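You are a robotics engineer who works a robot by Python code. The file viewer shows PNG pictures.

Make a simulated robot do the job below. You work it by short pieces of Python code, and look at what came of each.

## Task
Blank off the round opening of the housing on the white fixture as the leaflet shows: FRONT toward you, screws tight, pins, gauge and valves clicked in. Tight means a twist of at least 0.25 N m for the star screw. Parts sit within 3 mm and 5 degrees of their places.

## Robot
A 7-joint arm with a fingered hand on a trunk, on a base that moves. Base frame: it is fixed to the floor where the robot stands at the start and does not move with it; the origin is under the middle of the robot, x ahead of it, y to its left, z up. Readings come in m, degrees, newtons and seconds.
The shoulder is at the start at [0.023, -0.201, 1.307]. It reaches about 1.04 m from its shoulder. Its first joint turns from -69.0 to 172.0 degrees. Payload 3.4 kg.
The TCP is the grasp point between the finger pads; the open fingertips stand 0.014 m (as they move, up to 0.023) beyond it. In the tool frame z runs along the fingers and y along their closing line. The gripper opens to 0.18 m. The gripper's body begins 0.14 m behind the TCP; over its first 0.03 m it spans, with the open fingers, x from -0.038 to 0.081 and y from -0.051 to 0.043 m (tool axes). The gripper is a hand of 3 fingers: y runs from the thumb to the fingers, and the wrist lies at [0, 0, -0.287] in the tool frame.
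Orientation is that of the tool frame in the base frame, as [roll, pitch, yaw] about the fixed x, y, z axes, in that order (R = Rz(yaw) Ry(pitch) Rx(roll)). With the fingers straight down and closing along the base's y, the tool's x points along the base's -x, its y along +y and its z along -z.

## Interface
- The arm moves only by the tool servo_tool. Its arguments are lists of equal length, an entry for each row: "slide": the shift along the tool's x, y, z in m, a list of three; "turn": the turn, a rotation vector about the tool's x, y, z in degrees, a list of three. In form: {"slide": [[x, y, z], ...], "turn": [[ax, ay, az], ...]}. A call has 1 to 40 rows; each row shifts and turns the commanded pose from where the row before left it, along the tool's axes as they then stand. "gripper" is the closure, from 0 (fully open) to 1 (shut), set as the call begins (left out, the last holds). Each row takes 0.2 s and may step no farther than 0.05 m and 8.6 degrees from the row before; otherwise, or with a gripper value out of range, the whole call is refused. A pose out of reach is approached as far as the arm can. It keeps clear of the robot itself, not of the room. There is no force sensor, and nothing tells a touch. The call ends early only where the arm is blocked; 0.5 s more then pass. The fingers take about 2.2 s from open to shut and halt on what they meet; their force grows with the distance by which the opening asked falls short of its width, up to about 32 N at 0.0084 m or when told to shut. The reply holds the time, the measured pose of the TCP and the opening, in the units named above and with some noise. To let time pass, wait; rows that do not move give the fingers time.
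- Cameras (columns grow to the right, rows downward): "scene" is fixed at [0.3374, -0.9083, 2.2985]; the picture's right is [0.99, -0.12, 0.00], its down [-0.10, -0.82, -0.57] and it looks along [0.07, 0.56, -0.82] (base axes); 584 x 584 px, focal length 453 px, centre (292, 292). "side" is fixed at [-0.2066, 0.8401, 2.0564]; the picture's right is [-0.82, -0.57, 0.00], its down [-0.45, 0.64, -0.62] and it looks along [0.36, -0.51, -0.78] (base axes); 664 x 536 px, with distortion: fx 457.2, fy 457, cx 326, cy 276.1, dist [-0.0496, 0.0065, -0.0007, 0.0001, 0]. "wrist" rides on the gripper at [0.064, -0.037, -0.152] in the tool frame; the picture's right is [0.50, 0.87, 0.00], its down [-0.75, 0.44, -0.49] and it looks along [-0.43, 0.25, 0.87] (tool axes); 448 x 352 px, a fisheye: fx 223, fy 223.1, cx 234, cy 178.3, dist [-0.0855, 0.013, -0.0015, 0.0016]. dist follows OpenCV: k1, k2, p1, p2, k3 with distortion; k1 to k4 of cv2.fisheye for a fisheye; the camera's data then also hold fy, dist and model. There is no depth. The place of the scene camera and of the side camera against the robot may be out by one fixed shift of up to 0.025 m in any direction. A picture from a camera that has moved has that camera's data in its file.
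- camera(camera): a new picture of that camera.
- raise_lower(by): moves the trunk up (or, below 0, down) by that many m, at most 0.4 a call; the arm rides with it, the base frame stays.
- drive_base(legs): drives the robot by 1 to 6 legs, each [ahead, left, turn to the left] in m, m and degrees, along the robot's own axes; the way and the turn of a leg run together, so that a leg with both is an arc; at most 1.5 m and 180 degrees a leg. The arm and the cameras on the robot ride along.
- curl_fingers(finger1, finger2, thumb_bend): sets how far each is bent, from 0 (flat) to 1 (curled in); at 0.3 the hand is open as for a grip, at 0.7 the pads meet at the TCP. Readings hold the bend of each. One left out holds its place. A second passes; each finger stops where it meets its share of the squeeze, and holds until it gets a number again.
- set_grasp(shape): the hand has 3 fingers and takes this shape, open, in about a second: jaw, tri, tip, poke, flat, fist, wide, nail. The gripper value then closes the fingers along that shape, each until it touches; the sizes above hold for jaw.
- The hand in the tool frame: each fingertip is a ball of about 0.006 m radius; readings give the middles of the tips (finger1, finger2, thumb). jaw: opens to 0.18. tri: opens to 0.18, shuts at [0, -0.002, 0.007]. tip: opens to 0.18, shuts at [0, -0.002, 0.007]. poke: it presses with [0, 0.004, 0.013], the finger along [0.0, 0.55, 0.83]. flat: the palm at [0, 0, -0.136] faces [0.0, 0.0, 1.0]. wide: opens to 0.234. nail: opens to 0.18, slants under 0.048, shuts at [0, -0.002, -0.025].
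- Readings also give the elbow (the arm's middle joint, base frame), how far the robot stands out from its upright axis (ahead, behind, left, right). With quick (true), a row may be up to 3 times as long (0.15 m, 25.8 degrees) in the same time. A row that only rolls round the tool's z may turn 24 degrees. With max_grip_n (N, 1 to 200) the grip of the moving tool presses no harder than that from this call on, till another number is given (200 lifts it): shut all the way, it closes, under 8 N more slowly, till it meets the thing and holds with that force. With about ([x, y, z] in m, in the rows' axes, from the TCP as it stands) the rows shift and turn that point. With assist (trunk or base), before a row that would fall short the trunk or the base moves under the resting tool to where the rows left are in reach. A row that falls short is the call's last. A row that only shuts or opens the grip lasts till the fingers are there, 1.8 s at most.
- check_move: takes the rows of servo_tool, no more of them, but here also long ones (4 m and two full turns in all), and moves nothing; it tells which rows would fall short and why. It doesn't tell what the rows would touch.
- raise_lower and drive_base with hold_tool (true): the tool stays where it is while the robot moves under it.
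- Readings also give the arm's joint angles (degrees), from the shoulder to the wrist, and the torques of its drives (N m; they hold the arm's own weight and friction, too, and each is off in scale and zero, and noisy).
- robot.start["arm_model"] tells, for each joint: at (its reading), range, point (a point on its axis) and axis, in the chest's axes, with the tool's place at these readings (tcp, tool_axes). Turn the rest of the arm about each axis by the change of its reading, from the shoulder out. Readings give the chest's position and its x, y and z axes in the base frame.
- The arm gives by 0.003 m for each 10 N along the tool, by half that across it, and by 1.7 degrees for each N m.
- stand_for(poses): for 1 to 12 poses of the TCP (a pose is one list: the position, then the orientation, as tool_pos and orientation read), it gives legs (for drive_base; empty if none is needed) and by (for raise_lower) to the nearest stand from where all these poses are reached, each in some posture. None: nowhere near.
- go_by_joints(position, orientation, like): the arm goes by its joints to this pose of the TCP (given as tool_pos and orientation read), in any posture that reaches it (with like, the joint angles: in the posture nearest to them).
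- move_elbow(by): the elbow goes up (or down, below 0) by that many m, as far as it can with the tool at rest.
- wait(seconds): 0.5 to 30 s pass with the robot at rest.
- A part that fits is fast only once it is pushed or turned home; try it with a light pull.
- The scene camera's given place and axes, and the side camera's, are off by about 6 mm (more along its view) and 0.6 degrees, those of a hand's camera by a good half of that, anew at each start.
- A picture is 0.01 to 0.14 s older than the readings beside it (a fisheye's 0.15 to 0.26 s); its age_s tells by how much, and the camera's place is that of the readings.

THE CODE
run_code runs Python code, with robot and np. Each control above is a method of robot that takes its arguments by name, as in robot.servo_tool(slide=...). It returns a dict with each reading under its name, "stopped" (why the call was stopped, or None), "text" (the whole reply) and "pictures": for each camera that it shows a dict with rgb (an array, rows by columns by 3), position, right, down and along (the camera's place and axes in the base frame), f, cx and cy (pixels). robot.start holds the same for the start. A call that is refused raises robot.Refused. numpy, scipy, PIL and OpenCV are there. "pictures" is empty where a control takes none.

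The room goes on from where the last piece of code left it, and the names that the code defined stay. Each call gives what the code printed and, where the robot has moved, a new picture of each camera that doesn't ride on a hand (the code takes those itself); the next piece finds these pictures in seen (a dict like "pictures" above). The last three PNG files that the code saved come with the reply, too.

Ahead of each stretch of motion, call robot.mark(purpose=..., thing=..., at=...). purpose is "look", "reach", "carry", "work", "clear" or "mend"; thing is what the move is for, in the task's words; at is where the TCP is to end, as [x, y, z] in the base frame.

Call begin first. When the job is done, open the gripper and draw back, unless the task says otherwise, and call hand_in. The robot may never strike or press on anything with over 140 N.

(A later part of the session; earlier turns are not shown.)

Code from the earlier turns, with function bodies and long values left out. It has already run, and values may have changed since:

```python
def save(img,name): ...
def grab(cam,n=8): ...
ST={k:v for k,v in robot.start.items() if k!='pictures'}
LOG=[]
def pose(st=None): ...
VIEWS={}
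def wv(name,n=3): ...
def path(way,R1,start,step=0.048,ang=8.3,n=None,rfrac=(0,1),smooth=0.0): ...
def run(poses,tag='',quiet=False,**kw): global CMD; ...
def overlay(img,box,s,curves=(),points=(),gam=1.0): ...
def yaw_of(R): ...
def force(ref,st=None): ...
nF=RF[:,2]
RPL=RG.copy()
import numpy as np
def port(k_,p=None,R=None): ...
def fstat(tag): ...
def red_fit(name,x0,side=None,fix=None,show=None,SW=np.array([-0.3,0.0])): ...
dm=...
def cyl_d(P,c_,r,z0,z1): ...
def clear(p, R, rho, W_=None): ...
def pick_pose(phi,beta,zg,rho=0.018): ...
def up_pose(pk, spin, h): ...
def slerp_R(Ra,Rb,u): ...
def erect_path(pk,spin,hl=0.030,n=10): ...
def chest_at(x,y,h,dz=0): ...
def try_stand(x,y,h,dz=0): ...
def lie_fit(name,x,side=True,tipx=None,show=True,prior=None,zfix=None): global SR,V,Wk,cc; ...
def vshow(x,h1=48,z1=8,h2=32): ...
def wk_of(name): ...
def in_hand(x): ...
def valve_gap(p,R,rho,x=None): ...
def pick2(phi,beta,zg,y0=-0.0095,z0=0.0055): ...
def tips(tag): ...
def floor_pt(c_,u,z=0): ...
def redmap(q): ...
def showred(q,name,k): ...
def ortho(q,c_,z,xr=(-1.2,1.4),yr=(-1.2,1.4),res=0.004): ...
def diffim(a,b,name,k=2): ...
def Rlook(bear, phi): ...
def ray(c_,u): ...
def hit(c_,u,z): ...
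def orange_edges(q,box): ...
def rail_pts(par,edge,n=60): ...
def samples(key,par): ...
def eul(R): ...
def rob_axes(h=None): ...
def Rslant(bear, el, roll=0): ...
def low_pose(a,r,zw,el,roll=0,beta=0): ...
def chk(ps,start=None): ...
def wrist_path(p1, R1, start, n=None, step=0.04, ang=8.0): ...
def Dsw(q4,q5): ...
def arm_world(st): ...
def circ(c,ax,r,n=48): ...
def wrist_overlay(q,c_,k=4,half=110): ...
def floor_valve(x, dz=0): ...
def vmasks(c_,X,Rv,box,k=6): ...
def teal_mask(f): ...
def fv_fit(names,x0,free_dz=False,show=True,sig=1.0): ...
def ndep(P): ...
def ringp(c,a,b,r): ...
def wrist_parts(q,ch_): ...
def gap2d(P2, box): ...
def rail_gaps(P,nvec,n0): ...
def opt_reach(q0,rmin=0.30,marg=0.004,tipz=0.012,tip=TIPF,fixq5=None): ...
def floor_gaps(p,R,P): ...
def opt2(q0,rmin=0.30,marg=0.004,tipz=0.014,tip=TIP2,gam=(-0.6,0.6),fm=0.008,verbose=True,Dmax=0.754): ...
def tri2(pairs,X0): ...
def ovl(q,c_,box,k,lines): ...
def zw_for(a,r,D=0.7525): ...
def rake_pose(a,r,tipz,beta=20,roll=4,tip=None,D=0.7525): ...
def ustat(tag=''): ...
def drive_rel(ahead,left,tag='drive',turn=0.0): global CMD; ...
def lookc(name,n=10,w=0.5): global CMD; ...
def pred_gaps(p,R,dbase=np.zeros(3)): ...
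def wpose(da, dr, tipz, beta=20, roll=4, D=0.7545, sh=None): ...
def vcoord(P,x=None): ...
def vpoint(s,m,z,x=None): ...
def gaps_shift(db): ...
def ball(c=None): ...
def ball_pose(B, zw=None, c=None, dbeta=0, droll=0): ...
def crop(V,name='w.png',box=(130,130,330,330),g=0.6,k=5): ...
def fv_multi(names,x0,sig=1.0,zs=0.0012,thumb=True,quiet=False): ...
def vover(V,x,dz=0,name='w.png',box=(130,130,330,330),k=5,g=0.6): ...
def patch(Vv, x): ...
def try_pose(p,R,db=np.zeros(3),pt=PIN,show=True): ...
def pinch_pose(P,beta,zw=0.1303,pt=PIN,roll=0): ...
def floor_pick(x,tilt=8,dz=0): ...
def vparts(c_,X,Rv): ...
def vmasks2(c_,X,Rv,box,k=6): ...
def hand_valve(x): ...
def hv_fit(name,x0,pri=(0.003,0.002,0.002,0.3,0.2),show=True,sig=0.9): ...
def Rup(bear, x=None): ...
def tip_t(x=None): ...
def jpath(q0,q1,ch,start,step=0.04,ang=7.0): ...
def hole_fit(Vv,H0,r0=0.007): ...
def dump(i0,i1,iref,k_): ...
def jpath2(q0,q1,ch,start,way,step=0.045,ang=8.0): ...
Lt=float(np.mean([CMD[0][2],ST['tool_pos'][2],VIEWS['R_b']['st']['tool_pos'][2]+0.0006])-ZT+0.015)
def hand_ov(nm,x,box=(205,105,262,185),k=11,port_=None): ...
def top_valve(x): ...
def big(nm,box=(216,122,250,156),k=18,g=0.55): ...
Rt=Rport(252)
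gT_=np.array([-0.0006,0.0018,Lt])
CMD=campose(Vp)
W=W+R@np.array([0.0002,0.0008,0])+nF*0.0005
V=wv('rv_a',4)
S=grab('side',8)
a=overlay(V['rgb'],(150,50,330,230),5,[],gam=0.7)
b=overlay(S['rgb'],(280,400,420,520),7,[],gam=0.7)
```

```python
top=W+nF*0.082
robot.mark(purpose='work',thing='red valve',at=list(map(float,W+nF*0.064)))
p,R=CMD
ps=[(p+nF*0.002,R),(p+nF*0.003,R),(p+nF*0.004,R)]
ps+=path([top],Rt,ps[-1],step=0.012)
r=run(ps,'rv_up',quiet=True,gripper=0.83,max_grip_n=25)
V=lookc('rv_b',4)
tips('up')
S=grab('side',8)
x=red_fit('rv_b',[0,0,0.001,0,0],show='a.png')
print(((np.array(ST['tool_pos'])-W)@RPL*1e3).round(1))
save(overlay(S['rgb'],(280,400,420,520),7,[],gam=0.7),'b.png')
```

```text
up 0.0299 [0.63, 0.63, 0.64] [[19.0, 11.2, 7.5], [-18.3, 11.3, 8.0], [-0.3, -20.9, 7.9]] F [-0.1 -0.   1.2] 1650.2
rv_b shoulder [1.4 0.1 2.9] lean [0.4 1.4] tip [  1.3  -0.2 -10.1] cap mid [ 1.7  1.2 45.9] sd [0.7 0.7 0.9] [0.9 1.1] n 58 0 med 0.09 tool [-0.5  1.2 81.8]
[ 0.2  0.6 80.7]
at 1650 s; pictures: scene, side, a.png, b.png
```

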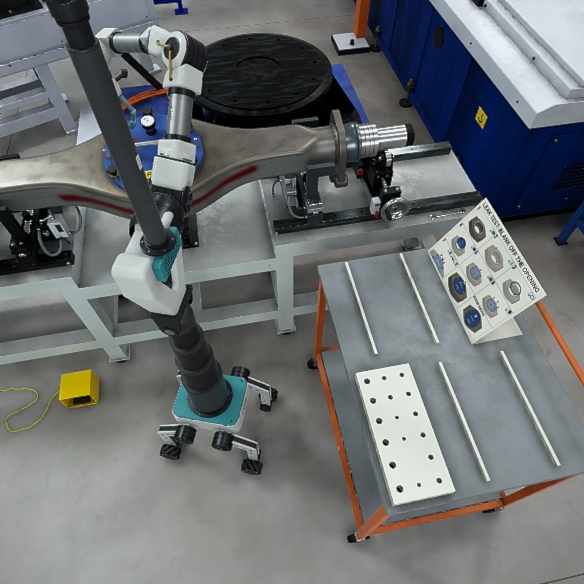

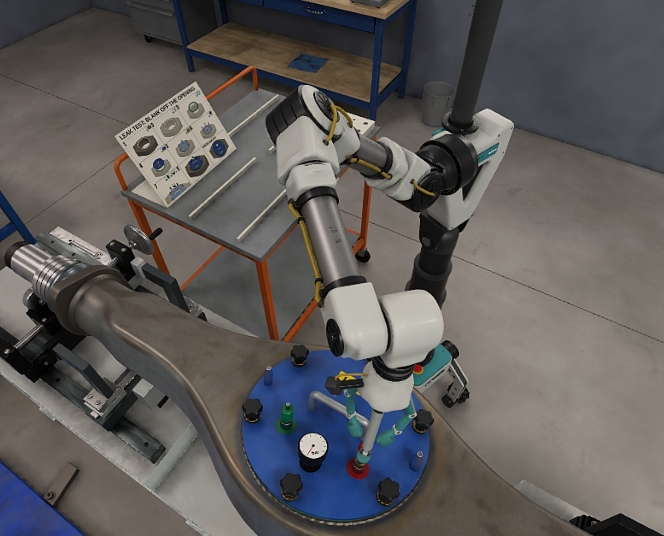

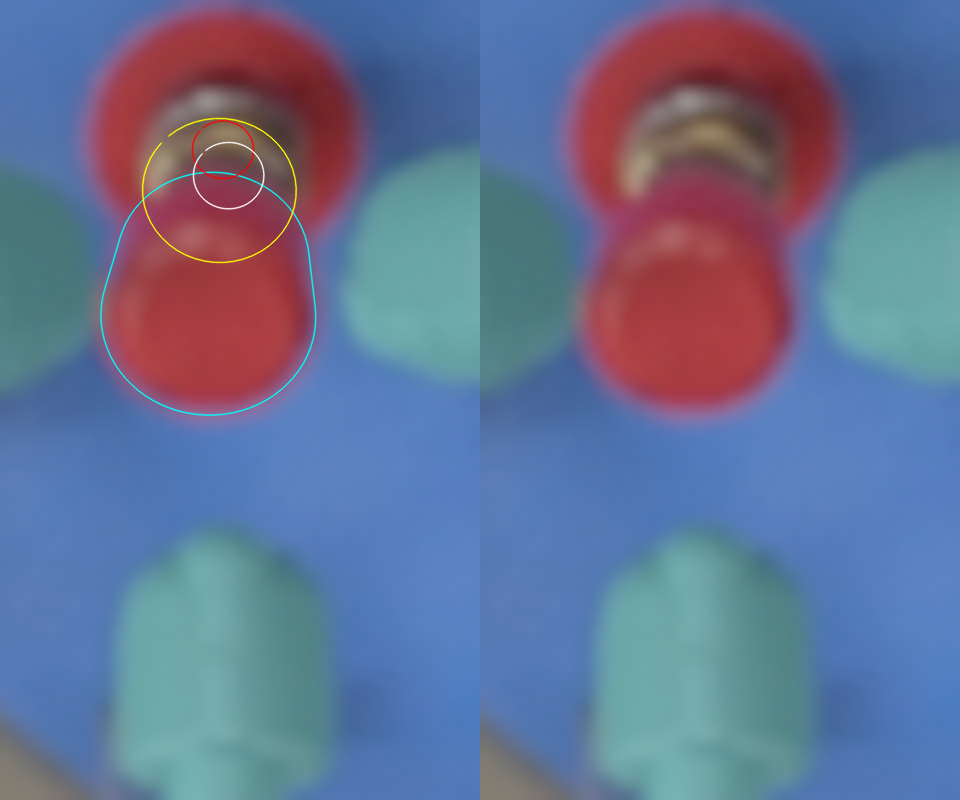

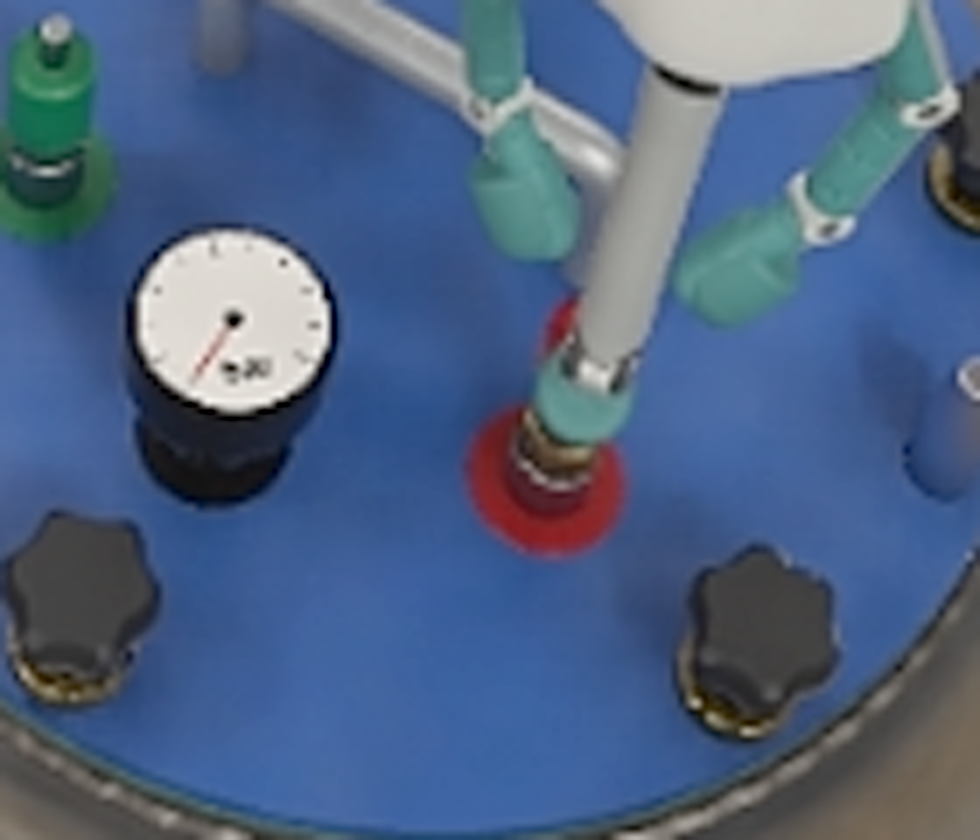

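```python
ks=[k for k in VIEWS.keys() if k.startswith('R_')]
for k in ks:
    st=VIEWS[k]['st']; pp=np.array(st['tool_pos']); d=(pp-port('R'))@RPL*1e3
    if np.hypot(d[0],d[1])<15 and d[2]<130:
        print(k,st['time_s'],st['grip_width'],d.round(1),round(yaw_of(pose(st)[1]),0) if True else '',end=' | ')
        try: red_fit(k,[0,0,0.002,0,0])
        except Exception as e: print('fail',e)
```

```text
R_e 1339.2 0.0196 [ 0.7 -1.  80.5] 16.0 | R_e shoulder [ 2.5 -0.2 24.8] lean [-1.3  1.7] tip [ 2.8 -0.6 11.8] cap mid [ 1.6  1.1 67.8] sd [0.9 0.8 0.8] [1.2 1.3] n 61 0 med 0.13 tool [ 1.5 -0.9 77.8]
R_f 1340.9 0.0182 [-3.6 -0.7 57.2] 16.0 | R_f shoulder [-14.7  16.7   2. ] lean [ 11.9 -13.2] tip [-17.4  19.7 -10.4] cap mid [-6.   7.  42.9] sd [0.9 0.7 1.2] [1.2 0.9] n 62 0 med 0.39 tool [-2.1  0.  58.2]
R_g 1341.9 0.0183 [-3.3 -1.2 70.7] 16.0 | R_g shoulder [-13.8  14.5  12.5] lean [ 11.5 -11.2] tip [-16.4  17.1  -0. ] cap mid [-5.3  6.2 53.8] sd [0.8 0.8 1.3] [1.  1.1] n 29 0 med 0.2 tool [-1.5 -0.1 65.8]
R_h 1343.4 0.0176 [-3.2 -0.8 52.6] 16.0 | R_h shoulder [-0.2  0.7  0.8] lean [-2.9  3.8] tip [  0.4  -0.1 -12.1] cap mid [-2.4  3.6 43.7] sd [1.3 1.3 0.7] [1.7 1.8] n 53 0 med 0.1 tool [-2.9  0.1 50.1]
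R_i 1344.5 0.0182 [-1.4 -0.5 51.6] 16.0 | R_i shoulder [ 1.5 -0.1  1.2] lean [-3.4  3.6] tip [  2.2  -0.9 -11.8] cap mid [-1.   2.6 44. ] sd [1.3 1.2 0.7] [1.7 1.7] n 50 0 med 0.09 tool [-1.4 -1.1 49.5]
R_j 1345.8 0.0345 [-0.7  1.1 82.3] 16.0 | R_j shoulder [1.6 1.  3. ] lean [-0.3  0.7] tip [  1.6   0.8 -10. ] cap mid [ 1.3  1.5 46. ] sd [0.7 0.7 0.9] [1.1 1.1] n 55 0 med 0.05 tool [-0.1  0.1 76.3]
R_k 1348.7 0.0003 [ 0.4  1.2 61.4] 16.0 | R_k shoulder [0. 0. 2.] lean [0. 0.] tip [  0.   0. -11.] cap mid [ 0.  0. 45.] sd [20. 20. 20.] [17.2 17.2] n 0 0 med 0.0 tool [ 0.4 -0.2 62.3]
R_l 1348.7 0.0003 [ 0.4  1.2 61.4] 16.0 | R_l shoulder [25.7 -8.4 24.6] lean [-12.5  -8.5] tip [28.5 -6.5 12.1] cap mid [ 16.5 -14.7  66.1] sd [ 2.6  3.4 17.1] [5.7 2.9] n 19 0 med 0.15 tool [-2.8  6.8 69. ]
R_m 1351.3 0.0307 [ 0.4  1.7 87.9] 16.0 | R_m shoulder [-0.7 -2.6 -4.1] lean [1.1 2.3] tip [ -0.9  -3.1 -17.1] cap mid [ 0.2 -0.9 38.8] sd [1.2 1.4 1.2] [1.5 1.9] n 45 0 med 0.12 tool [ 1.7  1.1 84.4]
R_n 1353.1 0.0143 [-2.8 -0.9 67.1] 16.0 | R_n shoulder [  5.1  -1.1 -22.7] lean [-15.9  10.7] tip [  8.6  -3.5 -35. ] cap mid [-6.6  6.8 17.9] sd [2.7 2.1 2.1] [3.9 3.3] n 38 0 med 0.27 tool [-2.1 -0.5 66.6]
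R_o 1360.5 0.0128 [ 0.1  0.3 52.3] 16.0 | R_o shoulder [-8.6 10.2 -7.9] lean [ 8.4 -8.2] tip [-10.5  12.  -20.6] cap mid [-2.4  4.1 34.2] sd [0.9 0.7 1.1] [1.1 1.1] n 57 0 med 0.19 tool [ 0.8  1.  51.3]
R_p 1365.4 0.0179 [-1.   0.6 54.3] 16.0 | R_p shoulder [-10.8  12.3 -12.6] lean [ 7.9 -8.9] tip [-12.6  14.3 -25.3] cap mid [-4.9  5.6 29.5] sd [0.7 0.4 1.1] [0.9 0.2] n 57 0 med 0.29 tool [-1.   1.9 52.5]
R_q 1368.8 0.0093 [-0.2  1.8 67. ] 16.0 | R_q shoulder [ -1.7  -3.6 -56.2] lean [-26.5  32.2] tip [  3.8 -10.3 -65.9] cap mid [-19.8  18.5 -24.1] sd [1.7 1.6 3.7] [2.4 2.4] n 52 0 med 0.46 tool [-1.9  3.3 63.9]
R_r 1373.9 0.0327 [-2.1  0.  34.8] 16.0 | R_r shoulder [ 0.6 -0.6 -0.8] lean [-0.1  0. ] tip [  0.6  -0.6 -13.8] cap mid [ 0.5 -0.6 42.2] sd [0.6 0.6 0.6] [0.9 1. ] n 60 0 med 0.1 tool [-0.7 -0.2 38.9]
R_s 1379.0 0.0155 [-2.6  2.2 42.9] 16.0 | R_s shoulder [-0.3  0.6 -0.2] lean [-0.7  0.5] tip [ -0.1   0.5 -13.2] cap mid [-0.8  1.  42.8] sd [0.6 0.6 0.7] [1. 1.] n 70 0 med 0.1 tool [-1.3  1.9 40.3]
R_t 1381.2 0.0337 [-1.1  1.4 41.4] 16.0 | R_t shoulder [1.  0.3 0.6] lean [-1.6  1.9] tip [  1.4  -0.1 -12.4] cap mid [-0.2  1.8 43.6] sd [0.6 0.7 0.5] [1.  1.1] n 63 0 med 0.1 tool [-0.4  1.5 38.9]
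R_u 1382.6 0.0203 [-2.6 -1.8 37.5] 16.0 | R_u shoulder [ 0.6 -0.4  0.8] lean [-1.2  2. ] tip [  0.8  -0.8 -12.2] cap mid [-0.3  1.1 43.8] sd [0.6 0.7 0.5] [0.9 1.1] n 70 0 med 0.09 tool [-0.4  0.3 35.8]
R_v 1385.7 0.0162 [-2.  -0.1 57.4] 16.0 | R_v shoulder [-0.7  3.1 20.5] lean [-0.9 -0.6] tip [-0.5  3.2  7.5] cap mid [-1.4  2.6 63.5] sd [0.8 0.6 0.6] [1.1 1. ] n 70 0 med 0.12 tool [-0.5  1.1 54.2]
R_w 1385.7 0.0162 [-2.  -0.1 57.4] 16.0 | R_w shoulder [-0.5  3.  20.5] lean [-1.3 -0.5] tip [-0.2  3.1  7.5] cap mid [-1.4  2.6 63.4] sd [0.7 0.6 0.6] [1.1 1. ] n 70 0 med 0.1 tool [-0.5  1.1 54.2]
R_x 1387.0 0.0158 [ 1.6 -2.5 47.7] 16.0 | R_x shoulder [ 4.4 -1.  13.4] lean [-6.4 -0.6] tip [ 5.9 -0.9  0.5] cap mid [-0.4 -1.5 56.2] sd [0.9 0.7 0.5] [1.3 1. ] n 70 0 med 0.1 tool [ 1.7 -2.6 46.2]
R_y 1393.5 0.0153 [ 0.3 -3.9 46.9] 16.0 | R_y shoulder [ 4.2 -2.  14.2] lean [-12.2   1.5] tip [ 7.  -2.3  1.5] cap mid [-4.9 -0.8 56.2] sd [1.1 0.8 0.3] [1.6 1.2] n 70 0 med 0.11 tool [ 0.3 -3.3 43.6]
R_z 1396.8 0.0111 [-1.  -3.2 46.6] 16.0 | R_z shoulder [-0.3  1.7 12.4] lean [-7.1  3.5] tip [ 1.3  0.9 -0.5] cap mid [-5.6  4.3 54.9] sd [1.  0.9 0.4] [1.5 1.4] n 70 0 med 0.1 tool [ 0.6 -2.6 44.9]
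R_aa 1398.3 0.0142 [ 5.3 -6.6 46.4] 17.0 | R_aa shoulder [-1.4 -1.4  9.9] lean [-4.1 -8.9] tip [-0.4  0.6 -2.9] cap mid [-4.4 -8.  52.2] sd [1.1 0.6 0.5] [1.7 0.9] n 70 0 med 0.1 tool [ 6.1 -5.4 43.5]
R_ab 1404.7 0.0129 [ 9.9 -2.1 37.2] 17.0 | R_ab shoulder [-4.5  1.9  0.4] lean [-9.2 -4.7] tip [ -2.5   2.9 -12.4] cap mid [-11.4  -1.6  42.7] sd [6.7 3.2 1.3] [8.2 3.9] n 15 0 med 0.16 tool [ 9.1  0.2 34.5]
R_ac 1412.8 0.0454 [-9.3 -3.3 59.9] 16.0 | R_ac shoulder [-2.7  0.2 10.4] lean [-12.6  -3.7] tip [ 0.1  1.  -2.2] cap mid [-12.   -2.5  52.3] sd [0.8 0.6 0.5] [1.2 1. ] n 67 0 med 0.06 tool [-8.  -2.  57.3]
R_ak 1436.0 0.0259 [ 2.8 -0.7 61. ] 16.0 | R_ak shoulder [ 7.  -6.1 -6.9] lean [-1.  8.] tip [  7.2  -7.9 -19.8] cap mid [ 6.3 -0.1 35.7] sd [ 5.8  6.6 22.6] [9.1 9.1] n 6 0 med 0.13 tool [ 3.8  0.1 58.6]
R_al 1436.0 0.0259 [ 2.8 -0.7 61. ] 16.0 | R_al shoulder [ 21.9 -22.5   4.7] lean [-49.8  47.5] tip [ 30.7 -30.9  -0. ] cap mid [-7.1  5.1 20.2] sd [4.5 5.5 1.1] [ 9.8 10.1] n 11 0 med 0.55 tool [ 3.8  0.1 58.7]
R_e2 1641.2 0.0213 [-1.6 -3.1 83.5] 16.0 | R_e2 shoulder [-0.3 -1.3 27.6] lean [-1.6  1.6] tip [ 0.1 -1.6 14.6] cap mid [-1.5 -0.  70.5] sd [1.  1.  0.8] [1.4 1.4] n 63 0 med 0.17 tool [-0.6 -1.6 80. ]
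R_f2 1642.9 0.0209 [ 0.9 -0.8 70.8] 16.0 | R_f2 shoulder [-0.4 -3.4 14.7] lean [2.7 6.4] tip [-1.  -4.8  1.8] cap mid [ 1.6  1.4 57.4] sd [0.7 1.2 0.8] [1.1 1.8] n 61 0 med 0.1 tool [ 3.2  0.4 67.4]
R_g2 1644.7 0.0209 [ 0.3 -1.  62.5] 16.0 | R_g2 shoulder [ 0.8 -1.4  7.6] lean [0.5 3.8] tip [ 0.7 -2.3 -5.4] cap mid [ 1.2  1.4 50.5] sd [0.9 0.9 0.8] [1.2 1.4] n 62 0 med 0.09 tool [ 2.3  0.2 60. ]
R_h2 1646.2 0.022 [ 0.8 -0.1 58.8] 16.0 | R_h2 shoulder [ 1.1 -1.6  3. ] lean [-0.6  3.8] tip [  1.2  -2.4 -10. ] cap mid [ 0.7  1.2 45.9] sd [0.8 0.9 0.7] [1.2 1.4] n 60 0 med 0.09 tool [ 1.6  0.1 55. ]
R_i2 1647.7 0.0221 [ 2.  -0.1 54.8] 16.0 | R_i2 shoulder [-0.  -1.9  0.8] lean [0.7 4.6] tip [ -0.2  -3.  -12.2] cap mid [ 0.5  1.5 43.6] sd [0.9 1.  0.8] [1.3 1.6] n 60 0 med 0.12 tool [ 1.6  0.3 52.7]
at 1650 s; pictures: none, as the robot has not moved
```

```python
d=np.array([0.0023,-0.0009,0]); print((Rt.T@RPL@d*1e3).round(1))
WC=W+RPL@d
def cap_at(h): return (WC+nF*h,Rt)
ps=[cap_at(0.081),cap_at(0.080),cap_at(0.079),cap_at(0.078),cap_at(0.076),cap_at(0.075)]
r=run(ps,'rv_ring',quiet=True,gripper=0.955,max_grip_n=25)
V=lookc('rv_c',4); REF=dict(ST)
tips('ring'); print(((np.array(ST['tool_pos'])-WC)@RPL*1e3).round(1))
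save(overlay(V['rgb'],(184,108,284,228),8,[],gam=0.6),'a.png')
```

```text
[ 1.4 -2.1 -0. ]
ring 0.0085 [0.68, 0.68, 0.68] [[9.4, 5.2, 6.8], [-8.9, 4.4, 6.7], [-0.6, -10.0, 7.0]] F [0. 0. 0.] 1652.1
[ 1.6  0.5 73.7]
at 1652 s; pictures: scene, side, a.png
```

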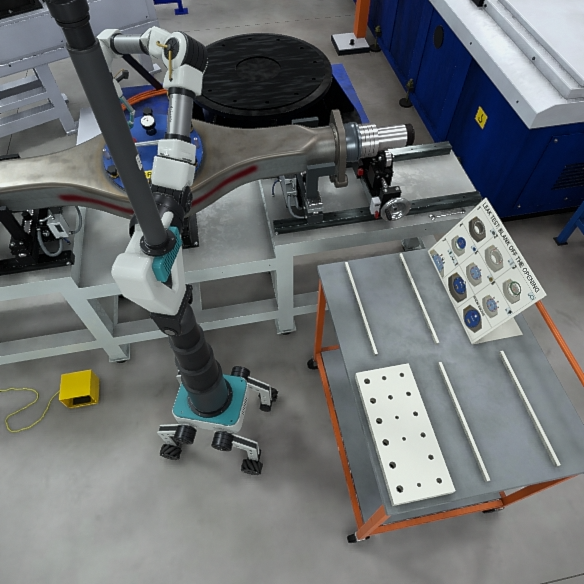

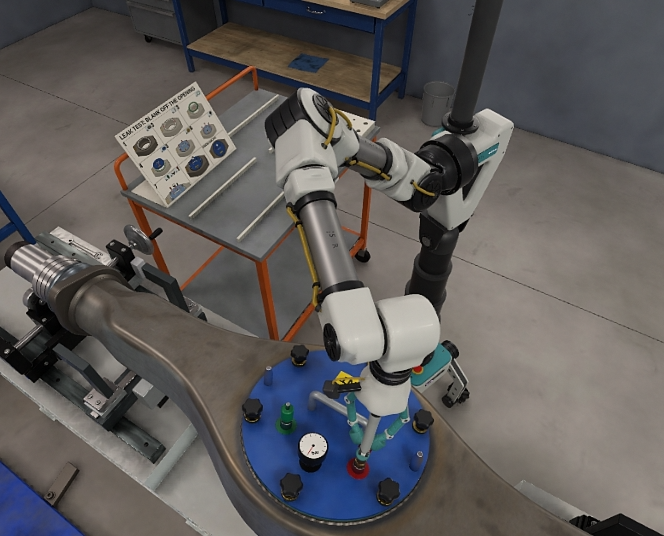

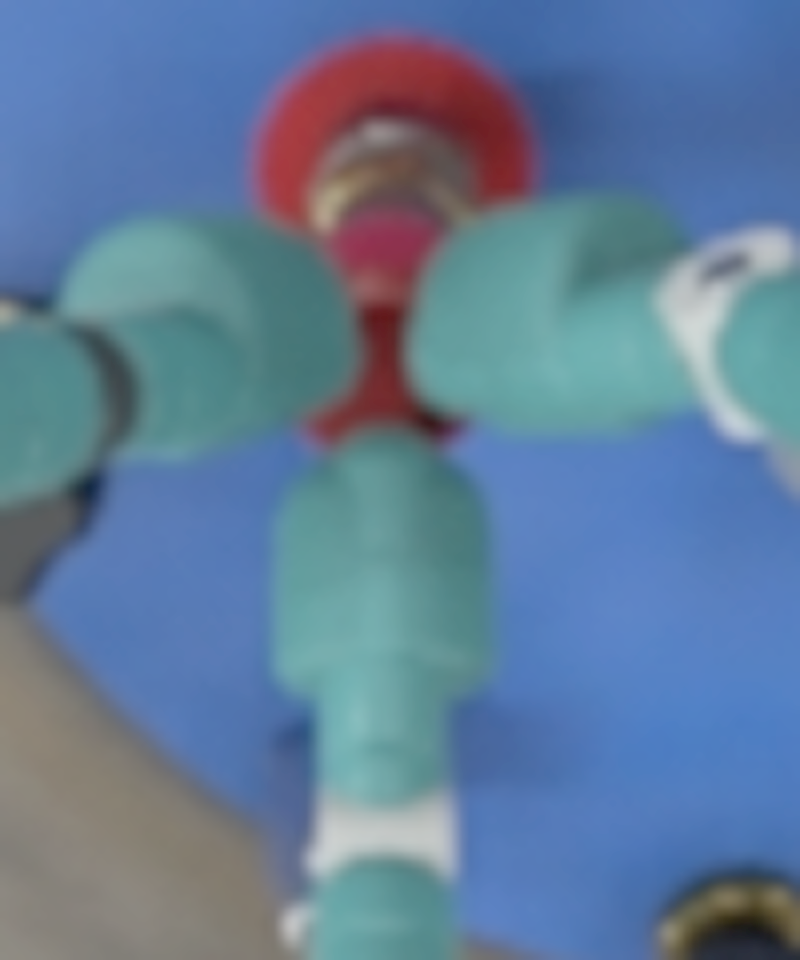

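```python
def pst(tag):
    f=RPL.T@force(REF)[:3]; tp=np.array(ST['fingertips']); rr=np.hypot(tp[:,0],tp[:,1])*1e3
    print(tag,'F',f.round(1),'tool',((np.array(ST['tool_pos'])-WC)@RPL*1e3).round(1),'cmd',round((CMD[0]-WC)@nF*1e3,1),'r',rr.round(1),'z',(tp[:,2]*1e3).round(1),'t',ST['time_s']); return f,rr
r=run([cap_at(h) for h in (0.072,0.069,0.066,0.063,0.061)],'rv_press',quiet=True)
f,rr=pst('61')
for h in (0.057,0.054,0.051):
    if f[2]>24 or rr.max()>13.2: break
    h0=(CMD[0]-WC)@nF
    r=run([cap_at((h+h0)/2),cap_at(h)],'rv_press',quiet=True); f,rr=pst(str(h))
V=wv('rv_d',4)
save(overlay(V['rgb'],(184,108,284,228),8,[],gam=0.6),'a.png')
```

```text
61 F [-0.3 -0.6 10.1] tool [ 1.1  0.2 65.4] cmd 61.0 r [12.8 14.1 10.9] z [7.2 8.1 6.5] t 1653.7
at 1654 s; pictures: scene, side, a.png
```

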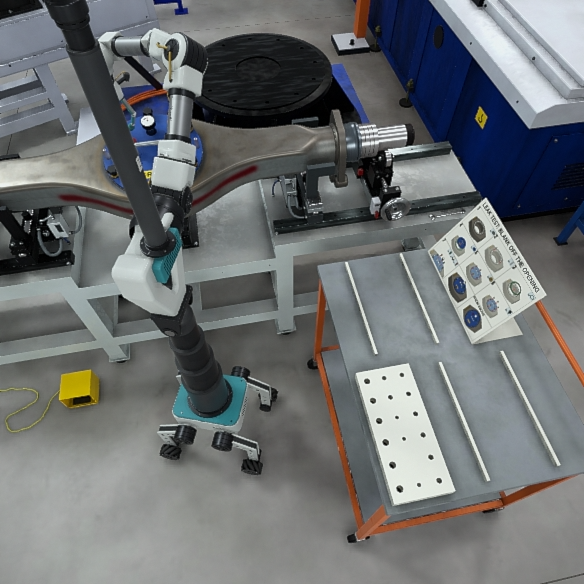

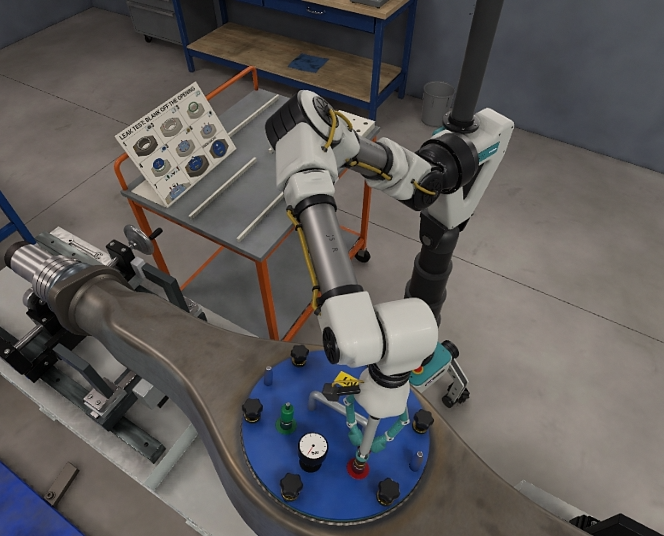

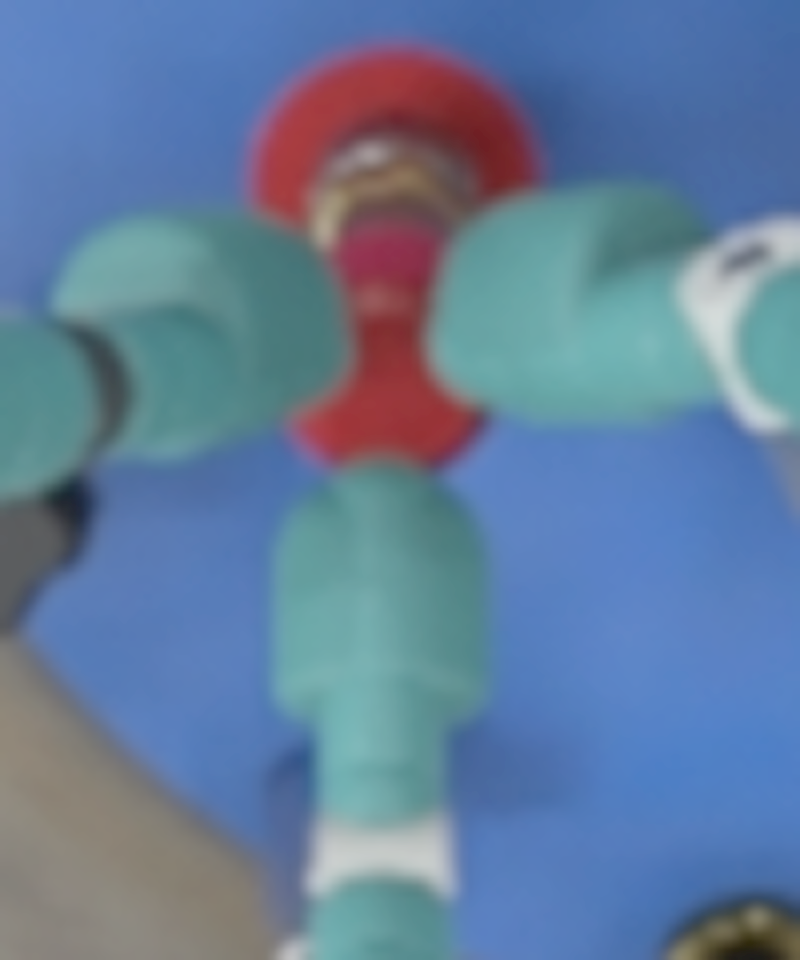

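```python
ref=None
for tag,st in LOG:
    if 1339<=st['time_s']<=1386:
        if ref is None or abs(st['time_s']-1351.3)<0.05 or abs(st['time_s']-1345.8)<0.05: ref=st
        tp=np.array(st['fingertips']); rr=np.hypot(tp[:,0],tp[:,1])*1e3
        print(st['time_s'],tag,'w',st['grip_width'],'tool',((np.array(st['tool_pos'])-port('R'))@RPL*1e3).round(1),'F',(RPL.T@force(ref,st)[:3]).round(1),'r',rr.round(1),'z',(tp[:,2]*1e3).round(1))
```

```text
1339.2 wait w 0.0196 tool [ 0.7 -1.  80.5] F [0. 0. 0.] r [14.4 14.9 14.8] z [6.8 7.4 7.2]
1340.3 in w 0.0182 tool [-3.2  1.  62.7] F [-0.4 -0.4  3.4] r [12.9 13.2 14.8] z [6.1 5.8 6.1]
1340.9 press w 0.0182 tool [-3.6 -0.7 57.2] F [-0.7 -0.3  4.9] r [11.  13.2 12.9] z [6.1 5.8 5.6]
1341.9 slide w 0.0183 tool [-3.3 -1.2 70.7] F [-0.1  0.2 -0.7] r [11.  13.5 12.9] z [6.1 7.  5.6]
1343.4 press w 0.0176 tool [-3.2 -0.8 52.6] F [-0.5  0.   7.8] r [10.7 12.4 13.4] z [5.9 5.8 5.8]
1344.5 press w 0.0182 tool [-1.4 -0.5 51.6] F [-1.3 -0.2 12.1] r [ 9.  11.9 13.5] z [5.5 5.4 5.5]
1345.8 rise w 0.0345 tool [-0.7  1.1 82.3] F [0. 0. 0.] r [22.7 22.6 21.9] z [7.6 6.6 7.3]
1348.7 press w 0.0003 tool [ 0.4  1.2 61.4] F [-2.8 -0.3  4.3] r [19.  23.2 12.4] z [-1.  -3.6 -0.1]
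1351.3 off w 0.0307 tool [ 0.4  1.7 87.9] F [0. 0. 0.] r [22.  20.5 21.7] z [7.7 6.6 7.4]
1353.1 press w 0.0143 tool [-2.8 -0.9 67.1] F [0.5 0.5 5.9] r [15.3 13.2 14. ] z [8.6 7.7 7.8]
1357.9 press w 0.0098 tool [-2.8 -0.7 71.9] F [ 1.4  0.2 16.8] r [9.2 9.4 8.7] z [6.2 7.4 6.2]
1358.7 press w 0.0129 tool [-2.5 -1.2 66.8] F [ 2.   0.7 17.6] r [13.5 12.4 13.2] z [7.9 7.7 7.6]
1359.5 press w 0.0138 tool [-1.7 -0.3 66. ] F [ 2.3  1.1 21.4] r [13.5 13.1 13.2] z [7.9 8.2 7.6]
1360.5 press w 0.0128 tool [ 0.1  0.3 52.3] F [0.  1.1 6.2] r [16.6 14.2 15.2] z [8.7 8.7 8.6]
1365.4 grip w 0.0179 tool [-1.   0.6 54.3] F [ 0.5  0.9 10. ] r [14.6  9.9 14. ] z [7.7 6.1 6.4]
1366.8 pull w 0.0165 tool [-3.4  3.1 56.6] F [-2.2  5.6  4.3] r [16.3  9.6 13.8] z [7.2 6.  6.4]
1368.0 pull w 0.0115 tool [-3.9  2.9 60.5] F [-1.9  4.4  5.6] r [16.4  9.3 12.1] z [7.5 4.9 6.8]
1368.8 pull w 0.0093 tool [-0.2  1.8 67. ] F [-0.1  1.2 14. ] r [16.5  8.8 12.1] z [8.6 7.8 6.8]
1373.9 down w 0.0327 tool [-2.1  0.  34.8] F [-0.1 -0.3  0. ] r [21.8 22.5 21. ] z [7.3 7.4 7.5]
1377.0 close w 0.0148 tool [-3.3  0.  36.4] F [ 0.5 -0.5  0.8] r [15.  14.4 15.5] z [7.8 7.8 9. ]
1377.8 pull w 0.0147 tool [-4.7  0.1 39.9] F [ 0.4 -0.2 -1.9] r [15.2 14.4 15.5] z [7.6 7.8 9. ]
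1378.4 pull w 0.0146 tool [-3.1  1.1 40.9] F [ 0.2 -0.1 -4.3] r [15.2 14.4 15.5] z [7.6 7.8 9. ]
1379.0 pull w 0.0155 tool [-2.6  2.2 42.9] F [ 0.2  0.  -9.4] r [15.2 14.8 15.1] z [7.6 7.7 7.4]
1380.7 ease w 0.0337 tool [-1.1  1.5 41.5] F [-0.3 -0.3  0.2] r [22.5 22.7 21.5] z [6.4 6.8 6.5]
1381.2 wait w 0.0337 tool [-1.1  1.4 41.4] F [-0.  -0.1  0.6] r [22.5 22.7 21.5] z [6.4 6.8 6.5]
1382.6 close w 0.0203 tool [-2.6 -1.8 37.5] F [-0.  -0.4  0.3] r [12.4 12.9 13.4] z [5.5 6.2 6.7]
1383.3 pull w 0.0202 tool [-0.6 -0.3 39.1] F [-0.8 -0.9 -7.2] r [12.4 12.9 13.4] z [5.5 5.8 6.7]
1384.3 pull w 0.0176 tool [-1.7  0.3 48.4] F [-0.5 -0.5  1. ] r [ 8.8  9.6 11.2] z [5.3 4.6 5.6]
1385.0 pull w 0.0162 tool [-2.2  0.7 53.1] F [-0.1  0.1 -0.4] r [ 8.8 10.1 10.5] z [5.3 5.3 4.5]
1385.7 pull w 0.0162 tool [-2.  -0.1 57.4] F [-0.1  0.1 -0.3] r [ 8.8 10.1 10.5] z [5.3 5.3 4.5]
at 1654 s; pictures: none, as the robot has not moved
```

```python
r=run([cap_at(0.060),cap_at(0.0585),cap_at(0.057)],'rv_press',quiet=True,gripper=0.96,max_grip_n=200); f,rr=pst('57')
for h in (0.054,0.051,0.048):
    if f[2]>22 or rr.mean()>13.6: break
    h0=(CMD[0]-WC)@nF
    r=run([cap_at((h+h0)/2),cap_at(h)],'rv_press',quiet=True); f,rr=pst(str(h))
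V=wv('rv_e',4)
save(overlay(V['rgb'],(184,108,284,228),8,[],gam=0.6),'a.png')
```

```text
57 F [ 0.6 -0.9 16. ] tool [ 2.   0.4 63.3] cmd 57.0 r [12.8 12.9 12.5] z [7.2 6.9 7. ] t 1658.4
0.054 F [ 0.8 -0.9 18.8] tool [ 1.1  0.8 63.6] cmd 54.0 r [12.8 12.9 12.5] z [7.2 6.9 7. ] t 1659.1
0.051 F [ 1.1 -1.2 20.5] tool [ 1.2  0.7 62.7] cmd 51.0 r [12.8 12.9 12.5] z [7.2 6.9 7. ] t 1659.6
0.048 F [ 1.5 -1.4 25. ] tool [ 1.1  1.4 60.3] cmd 48.0 r [13.9 14.7 12.5] z [7.3 7.2 7. ] t 1660.2
at 1660 s; pictures: scene, side, a.png
```

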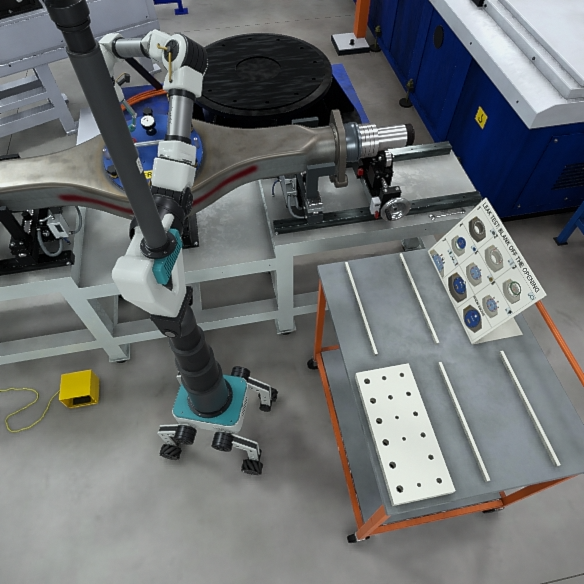

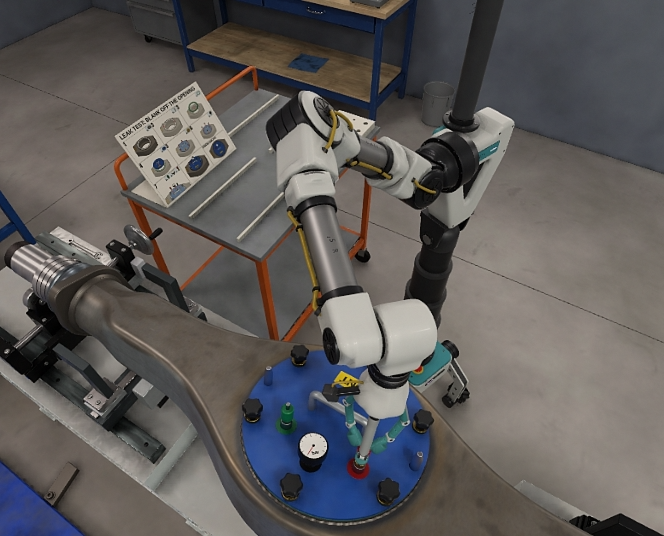

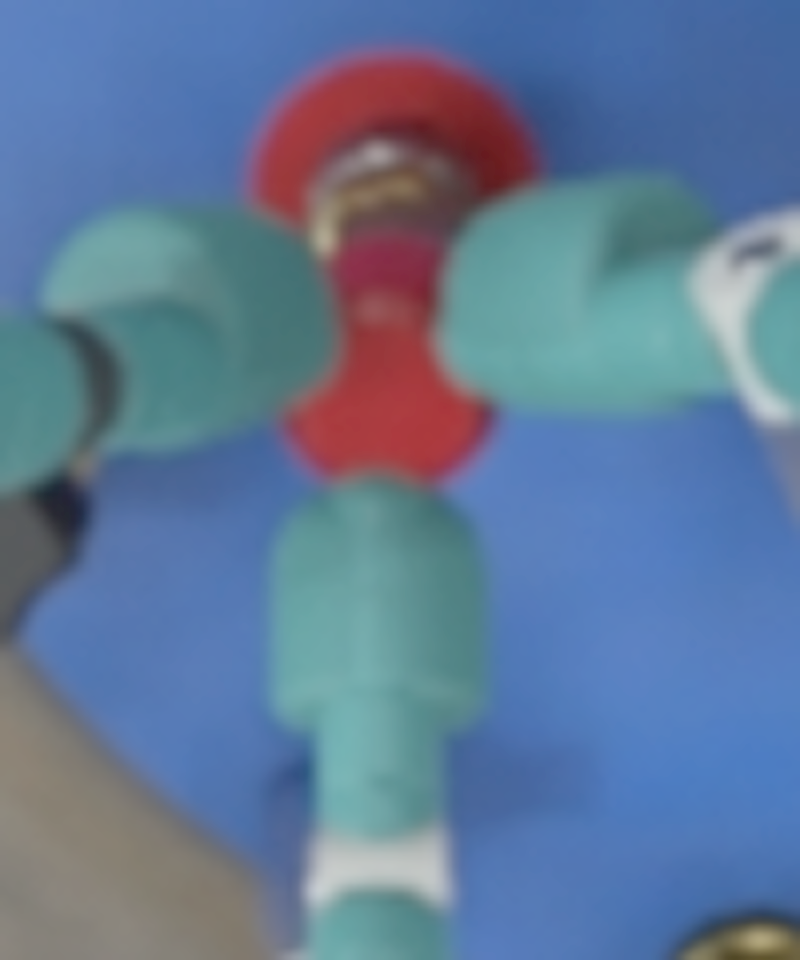

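```python
r=run([cap_at(0.053),cap_at(0.058),cap_at(0.063)],'rv_ease',quiet=True); pst('ease')
robot.mark(purpose='work',thing='red valve',at=list(map(float,W+nF*0.031)))
WC=W+RPL@np.array([0.0008,-0.0009,0])
ps=[CMD,cap_at(0.062)]+path([cap_at(0.031)[0]],Rt,cap_at(0.062),step=0.012)
r=run(ps,'rv_down',quiet=True,gripper=0.82,max_grip_n=10)
V=lookc('rv_f',4); pst('down'); REF=dict(ST)
S=grab('side',8)
x=red_fit('rv_f',[0,0,0.001,0,0],show='a.png')
save(np.hstack([overlay(VIEWS[k]['rgb'],(184,108,284,248),5,[],gam=0.6) for k in ('R_r','rv_f')]),'b.png')
```

```text
ease F [-0.5 -0.3  9.1] tool [ 0.7 -0.5 65.1] cmd 63.0 r [12.  14.2 11.3] z [6.6 8.4 7.5] t 1665.0
down F [-0.   0.1 -0.3] tool [ 1.   2.  30.9] cmd 31.0 r [22.2 23.2 22.3] z [6.3 6.6 6.9] t 1667.8
rv_f shoulder [ 0.4  0.1 -0.5] lean [ 1.2 -0.9] tip [  0.2   0.3 -13.5] cap mid [ 1.3 -0.5 42.5] sd [0.6 0.6 0.5] [0.9 0.9] n 62 0 med 0.1 tool [ 1.6  0.8 31.7]
at 1668 s; pictures: scene, side, a.png, b.png
```

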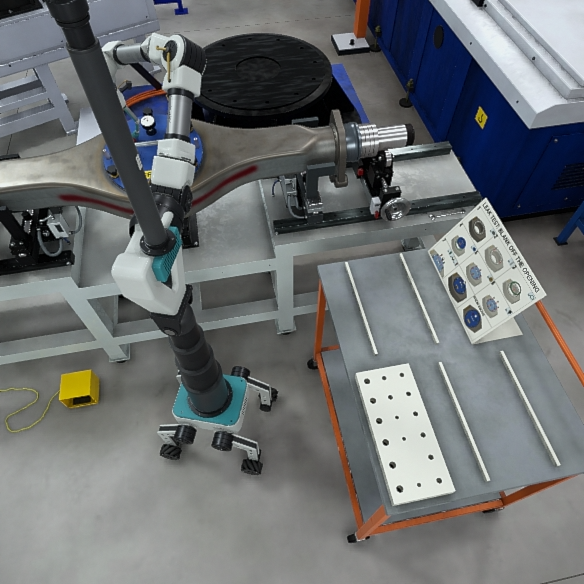

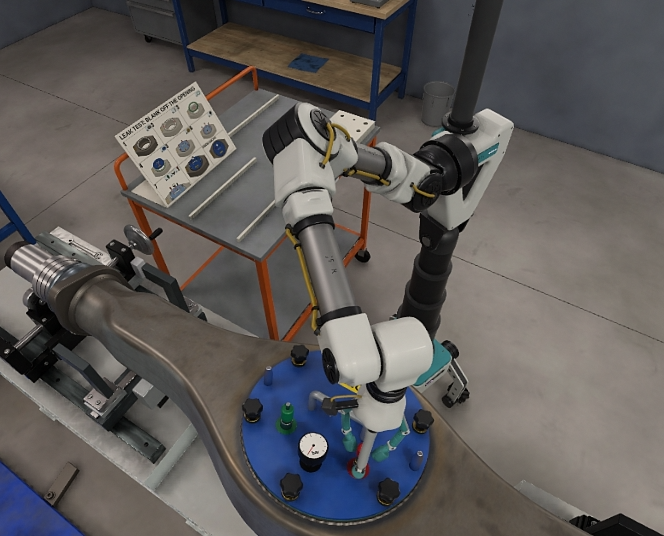

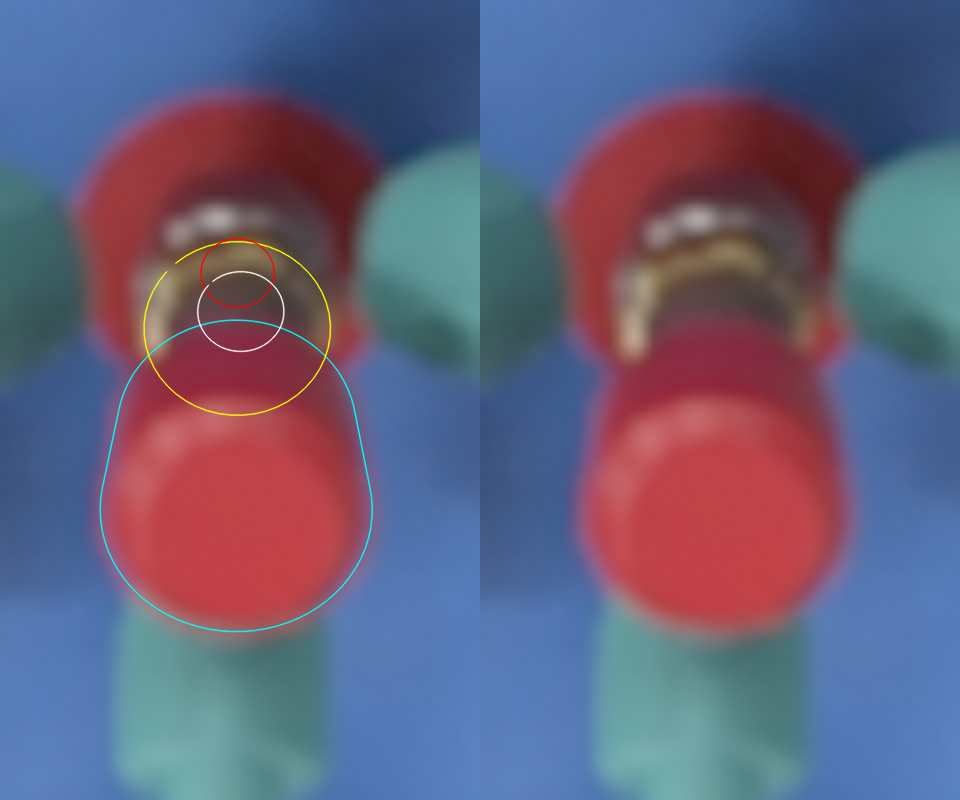

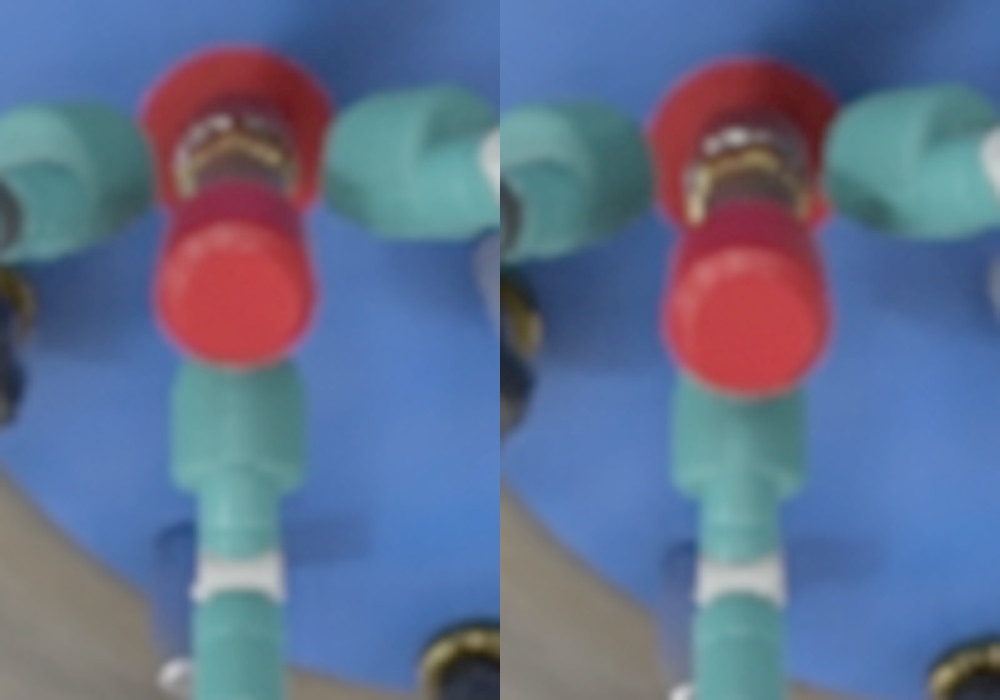

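```python
WC=WC+RPL@np.array([0.0,-0.001,0])
r=run([cap_at(0.0315),cap_at(0.032),cap_at(0.0325),cap_at(0.033),cap_at(0.033)],'rv_hook',quiet=True,gripper=0.915,max_grip_n=10); f,rr=pst('hook')
for h in (0.036,0.038,0.0395,0.041,0.0425):
    if f[2]<-3.3: break
    r=run([cap_at(h)],'rv_pull',quiet=True); f,rr=pst(str(h))
V=lookc('rv_g',4); pst('held')
x=red_fit('rv_g',[0,0,0.001,0,0],show='a.png')
```

```text
hook F [-0.5 -0.1  0.4] tool [ 1.1  0.7 33. ] cmd 33.0 r [14.3 15.3 14. ] z [8.5 7.  6.4] t 1669.0
0.036 F [ 0.   0.2 -2.1] tool [ 3.3  2.  35.3] cmd 36.0 r [14.3 15.7 14. ] z [8.5 7.9 6.4] t 1669.8
0.038 F [ 0.2  0.1 -3.7] tool [ 2.3  2.1 36.1] cmd 38.0 r [14.3 15.7 14. ] z [8.5 7.9 6.4] t 1670.6
held F [ 0.1  0.1 -3.3] tool [ 2.3  2.1 36.2] cmd 38.0 r [14.3 15.7 14. ] z [8.5 7.9 6.4] t 1671.2
rv_g shoulder [ 1.2 -0.6 -1.5] lean [-1.4  0.7] tip [  1.5  -0.7 -14.5] cap mid [ 0.2 -0.  41.5] sd [0.6 0.6 0.6] [0.9 1. ] n 70 0 med 0.09 tool [ 2.  -0.5 37.4]
at 1671 s; pictures: scene, side, a.png
```

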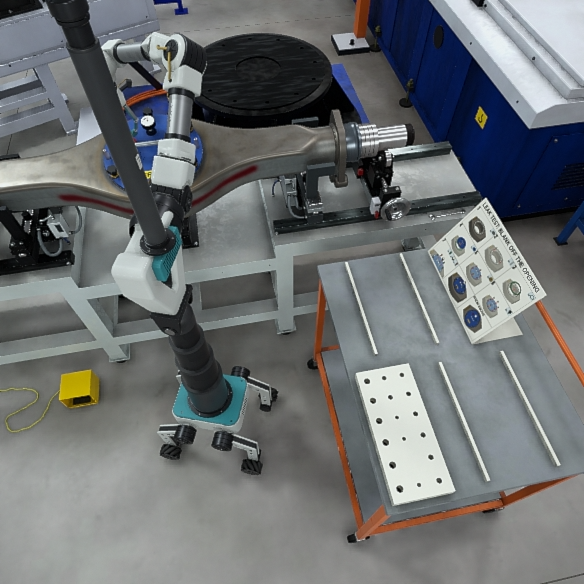

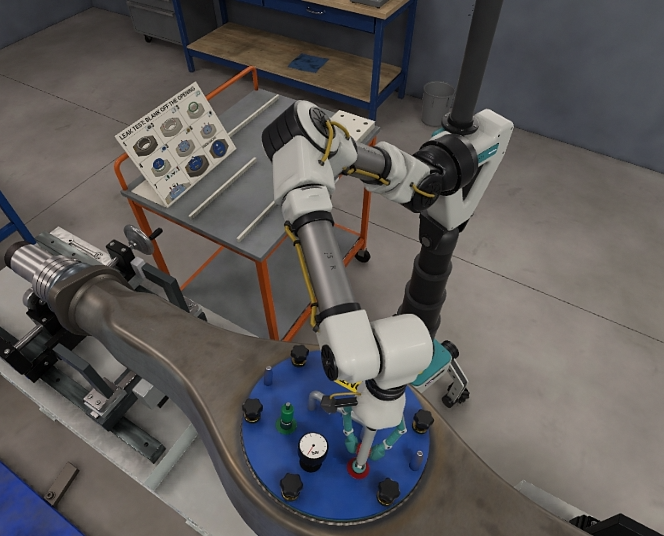

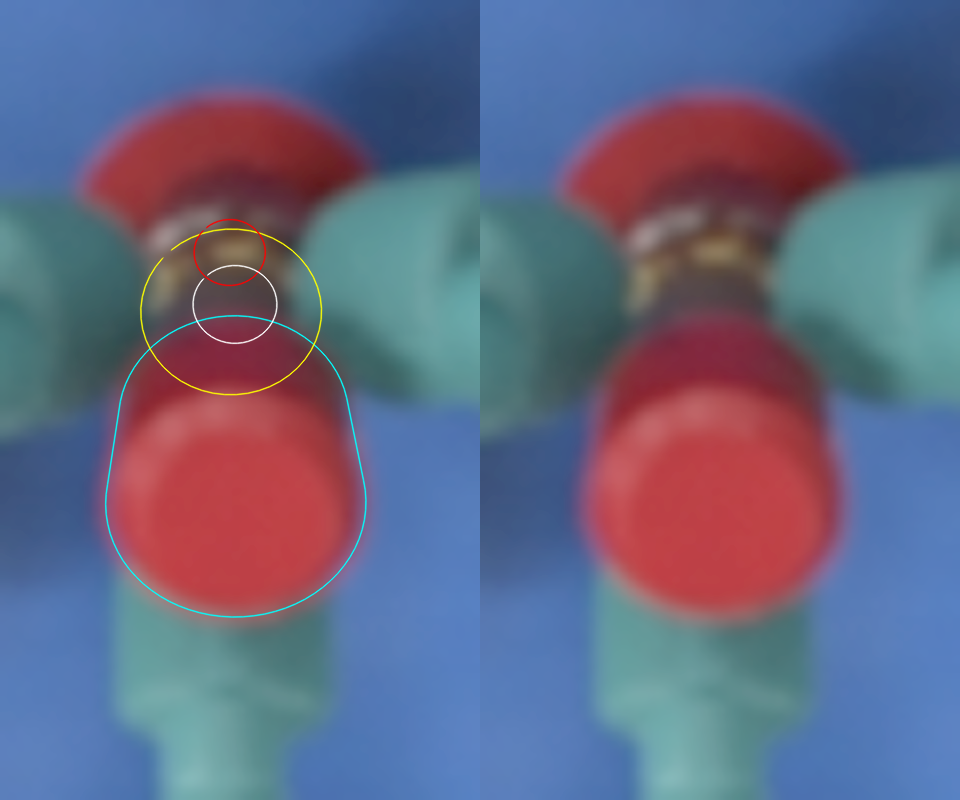

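```python
r=run([cap_at(0.0395)],'rv_pull',quiet=True); f,rr=pst('39.5')
V=lookc('rv_h',4); pst('held')
x=red_fit('rv_h',[0,0,0.0,0,0],show='a.png')
```

```text
39.5 F [ 0.1  0.  -2.8] tool [ 2.5  1.7 37.5] cmd 39.5 r [14.3 15.7 14. ] z [8.5 7.9 6.4] t 1675.5
held F [-0.1 -0.  -1.8] tool [ 2.6  1.7 37.5] cmd 39.5 r [14.3 15.7 14. ] z [8.5 7.9 6.4] t 1676.0
rv_h shoulder [ 0.4  1.  -1.4] lean [-0.6 -1.2] tip [  0.5   1.3 -14.4] cap mid [-0.   0.1 41.6] sd [0.6 0.6 0.7] [1. 1.] n 70 0 med 0.11 tool [ 2.2 -0.2 38.8]
at 1676 s; pictures: scene, side, a.png
```

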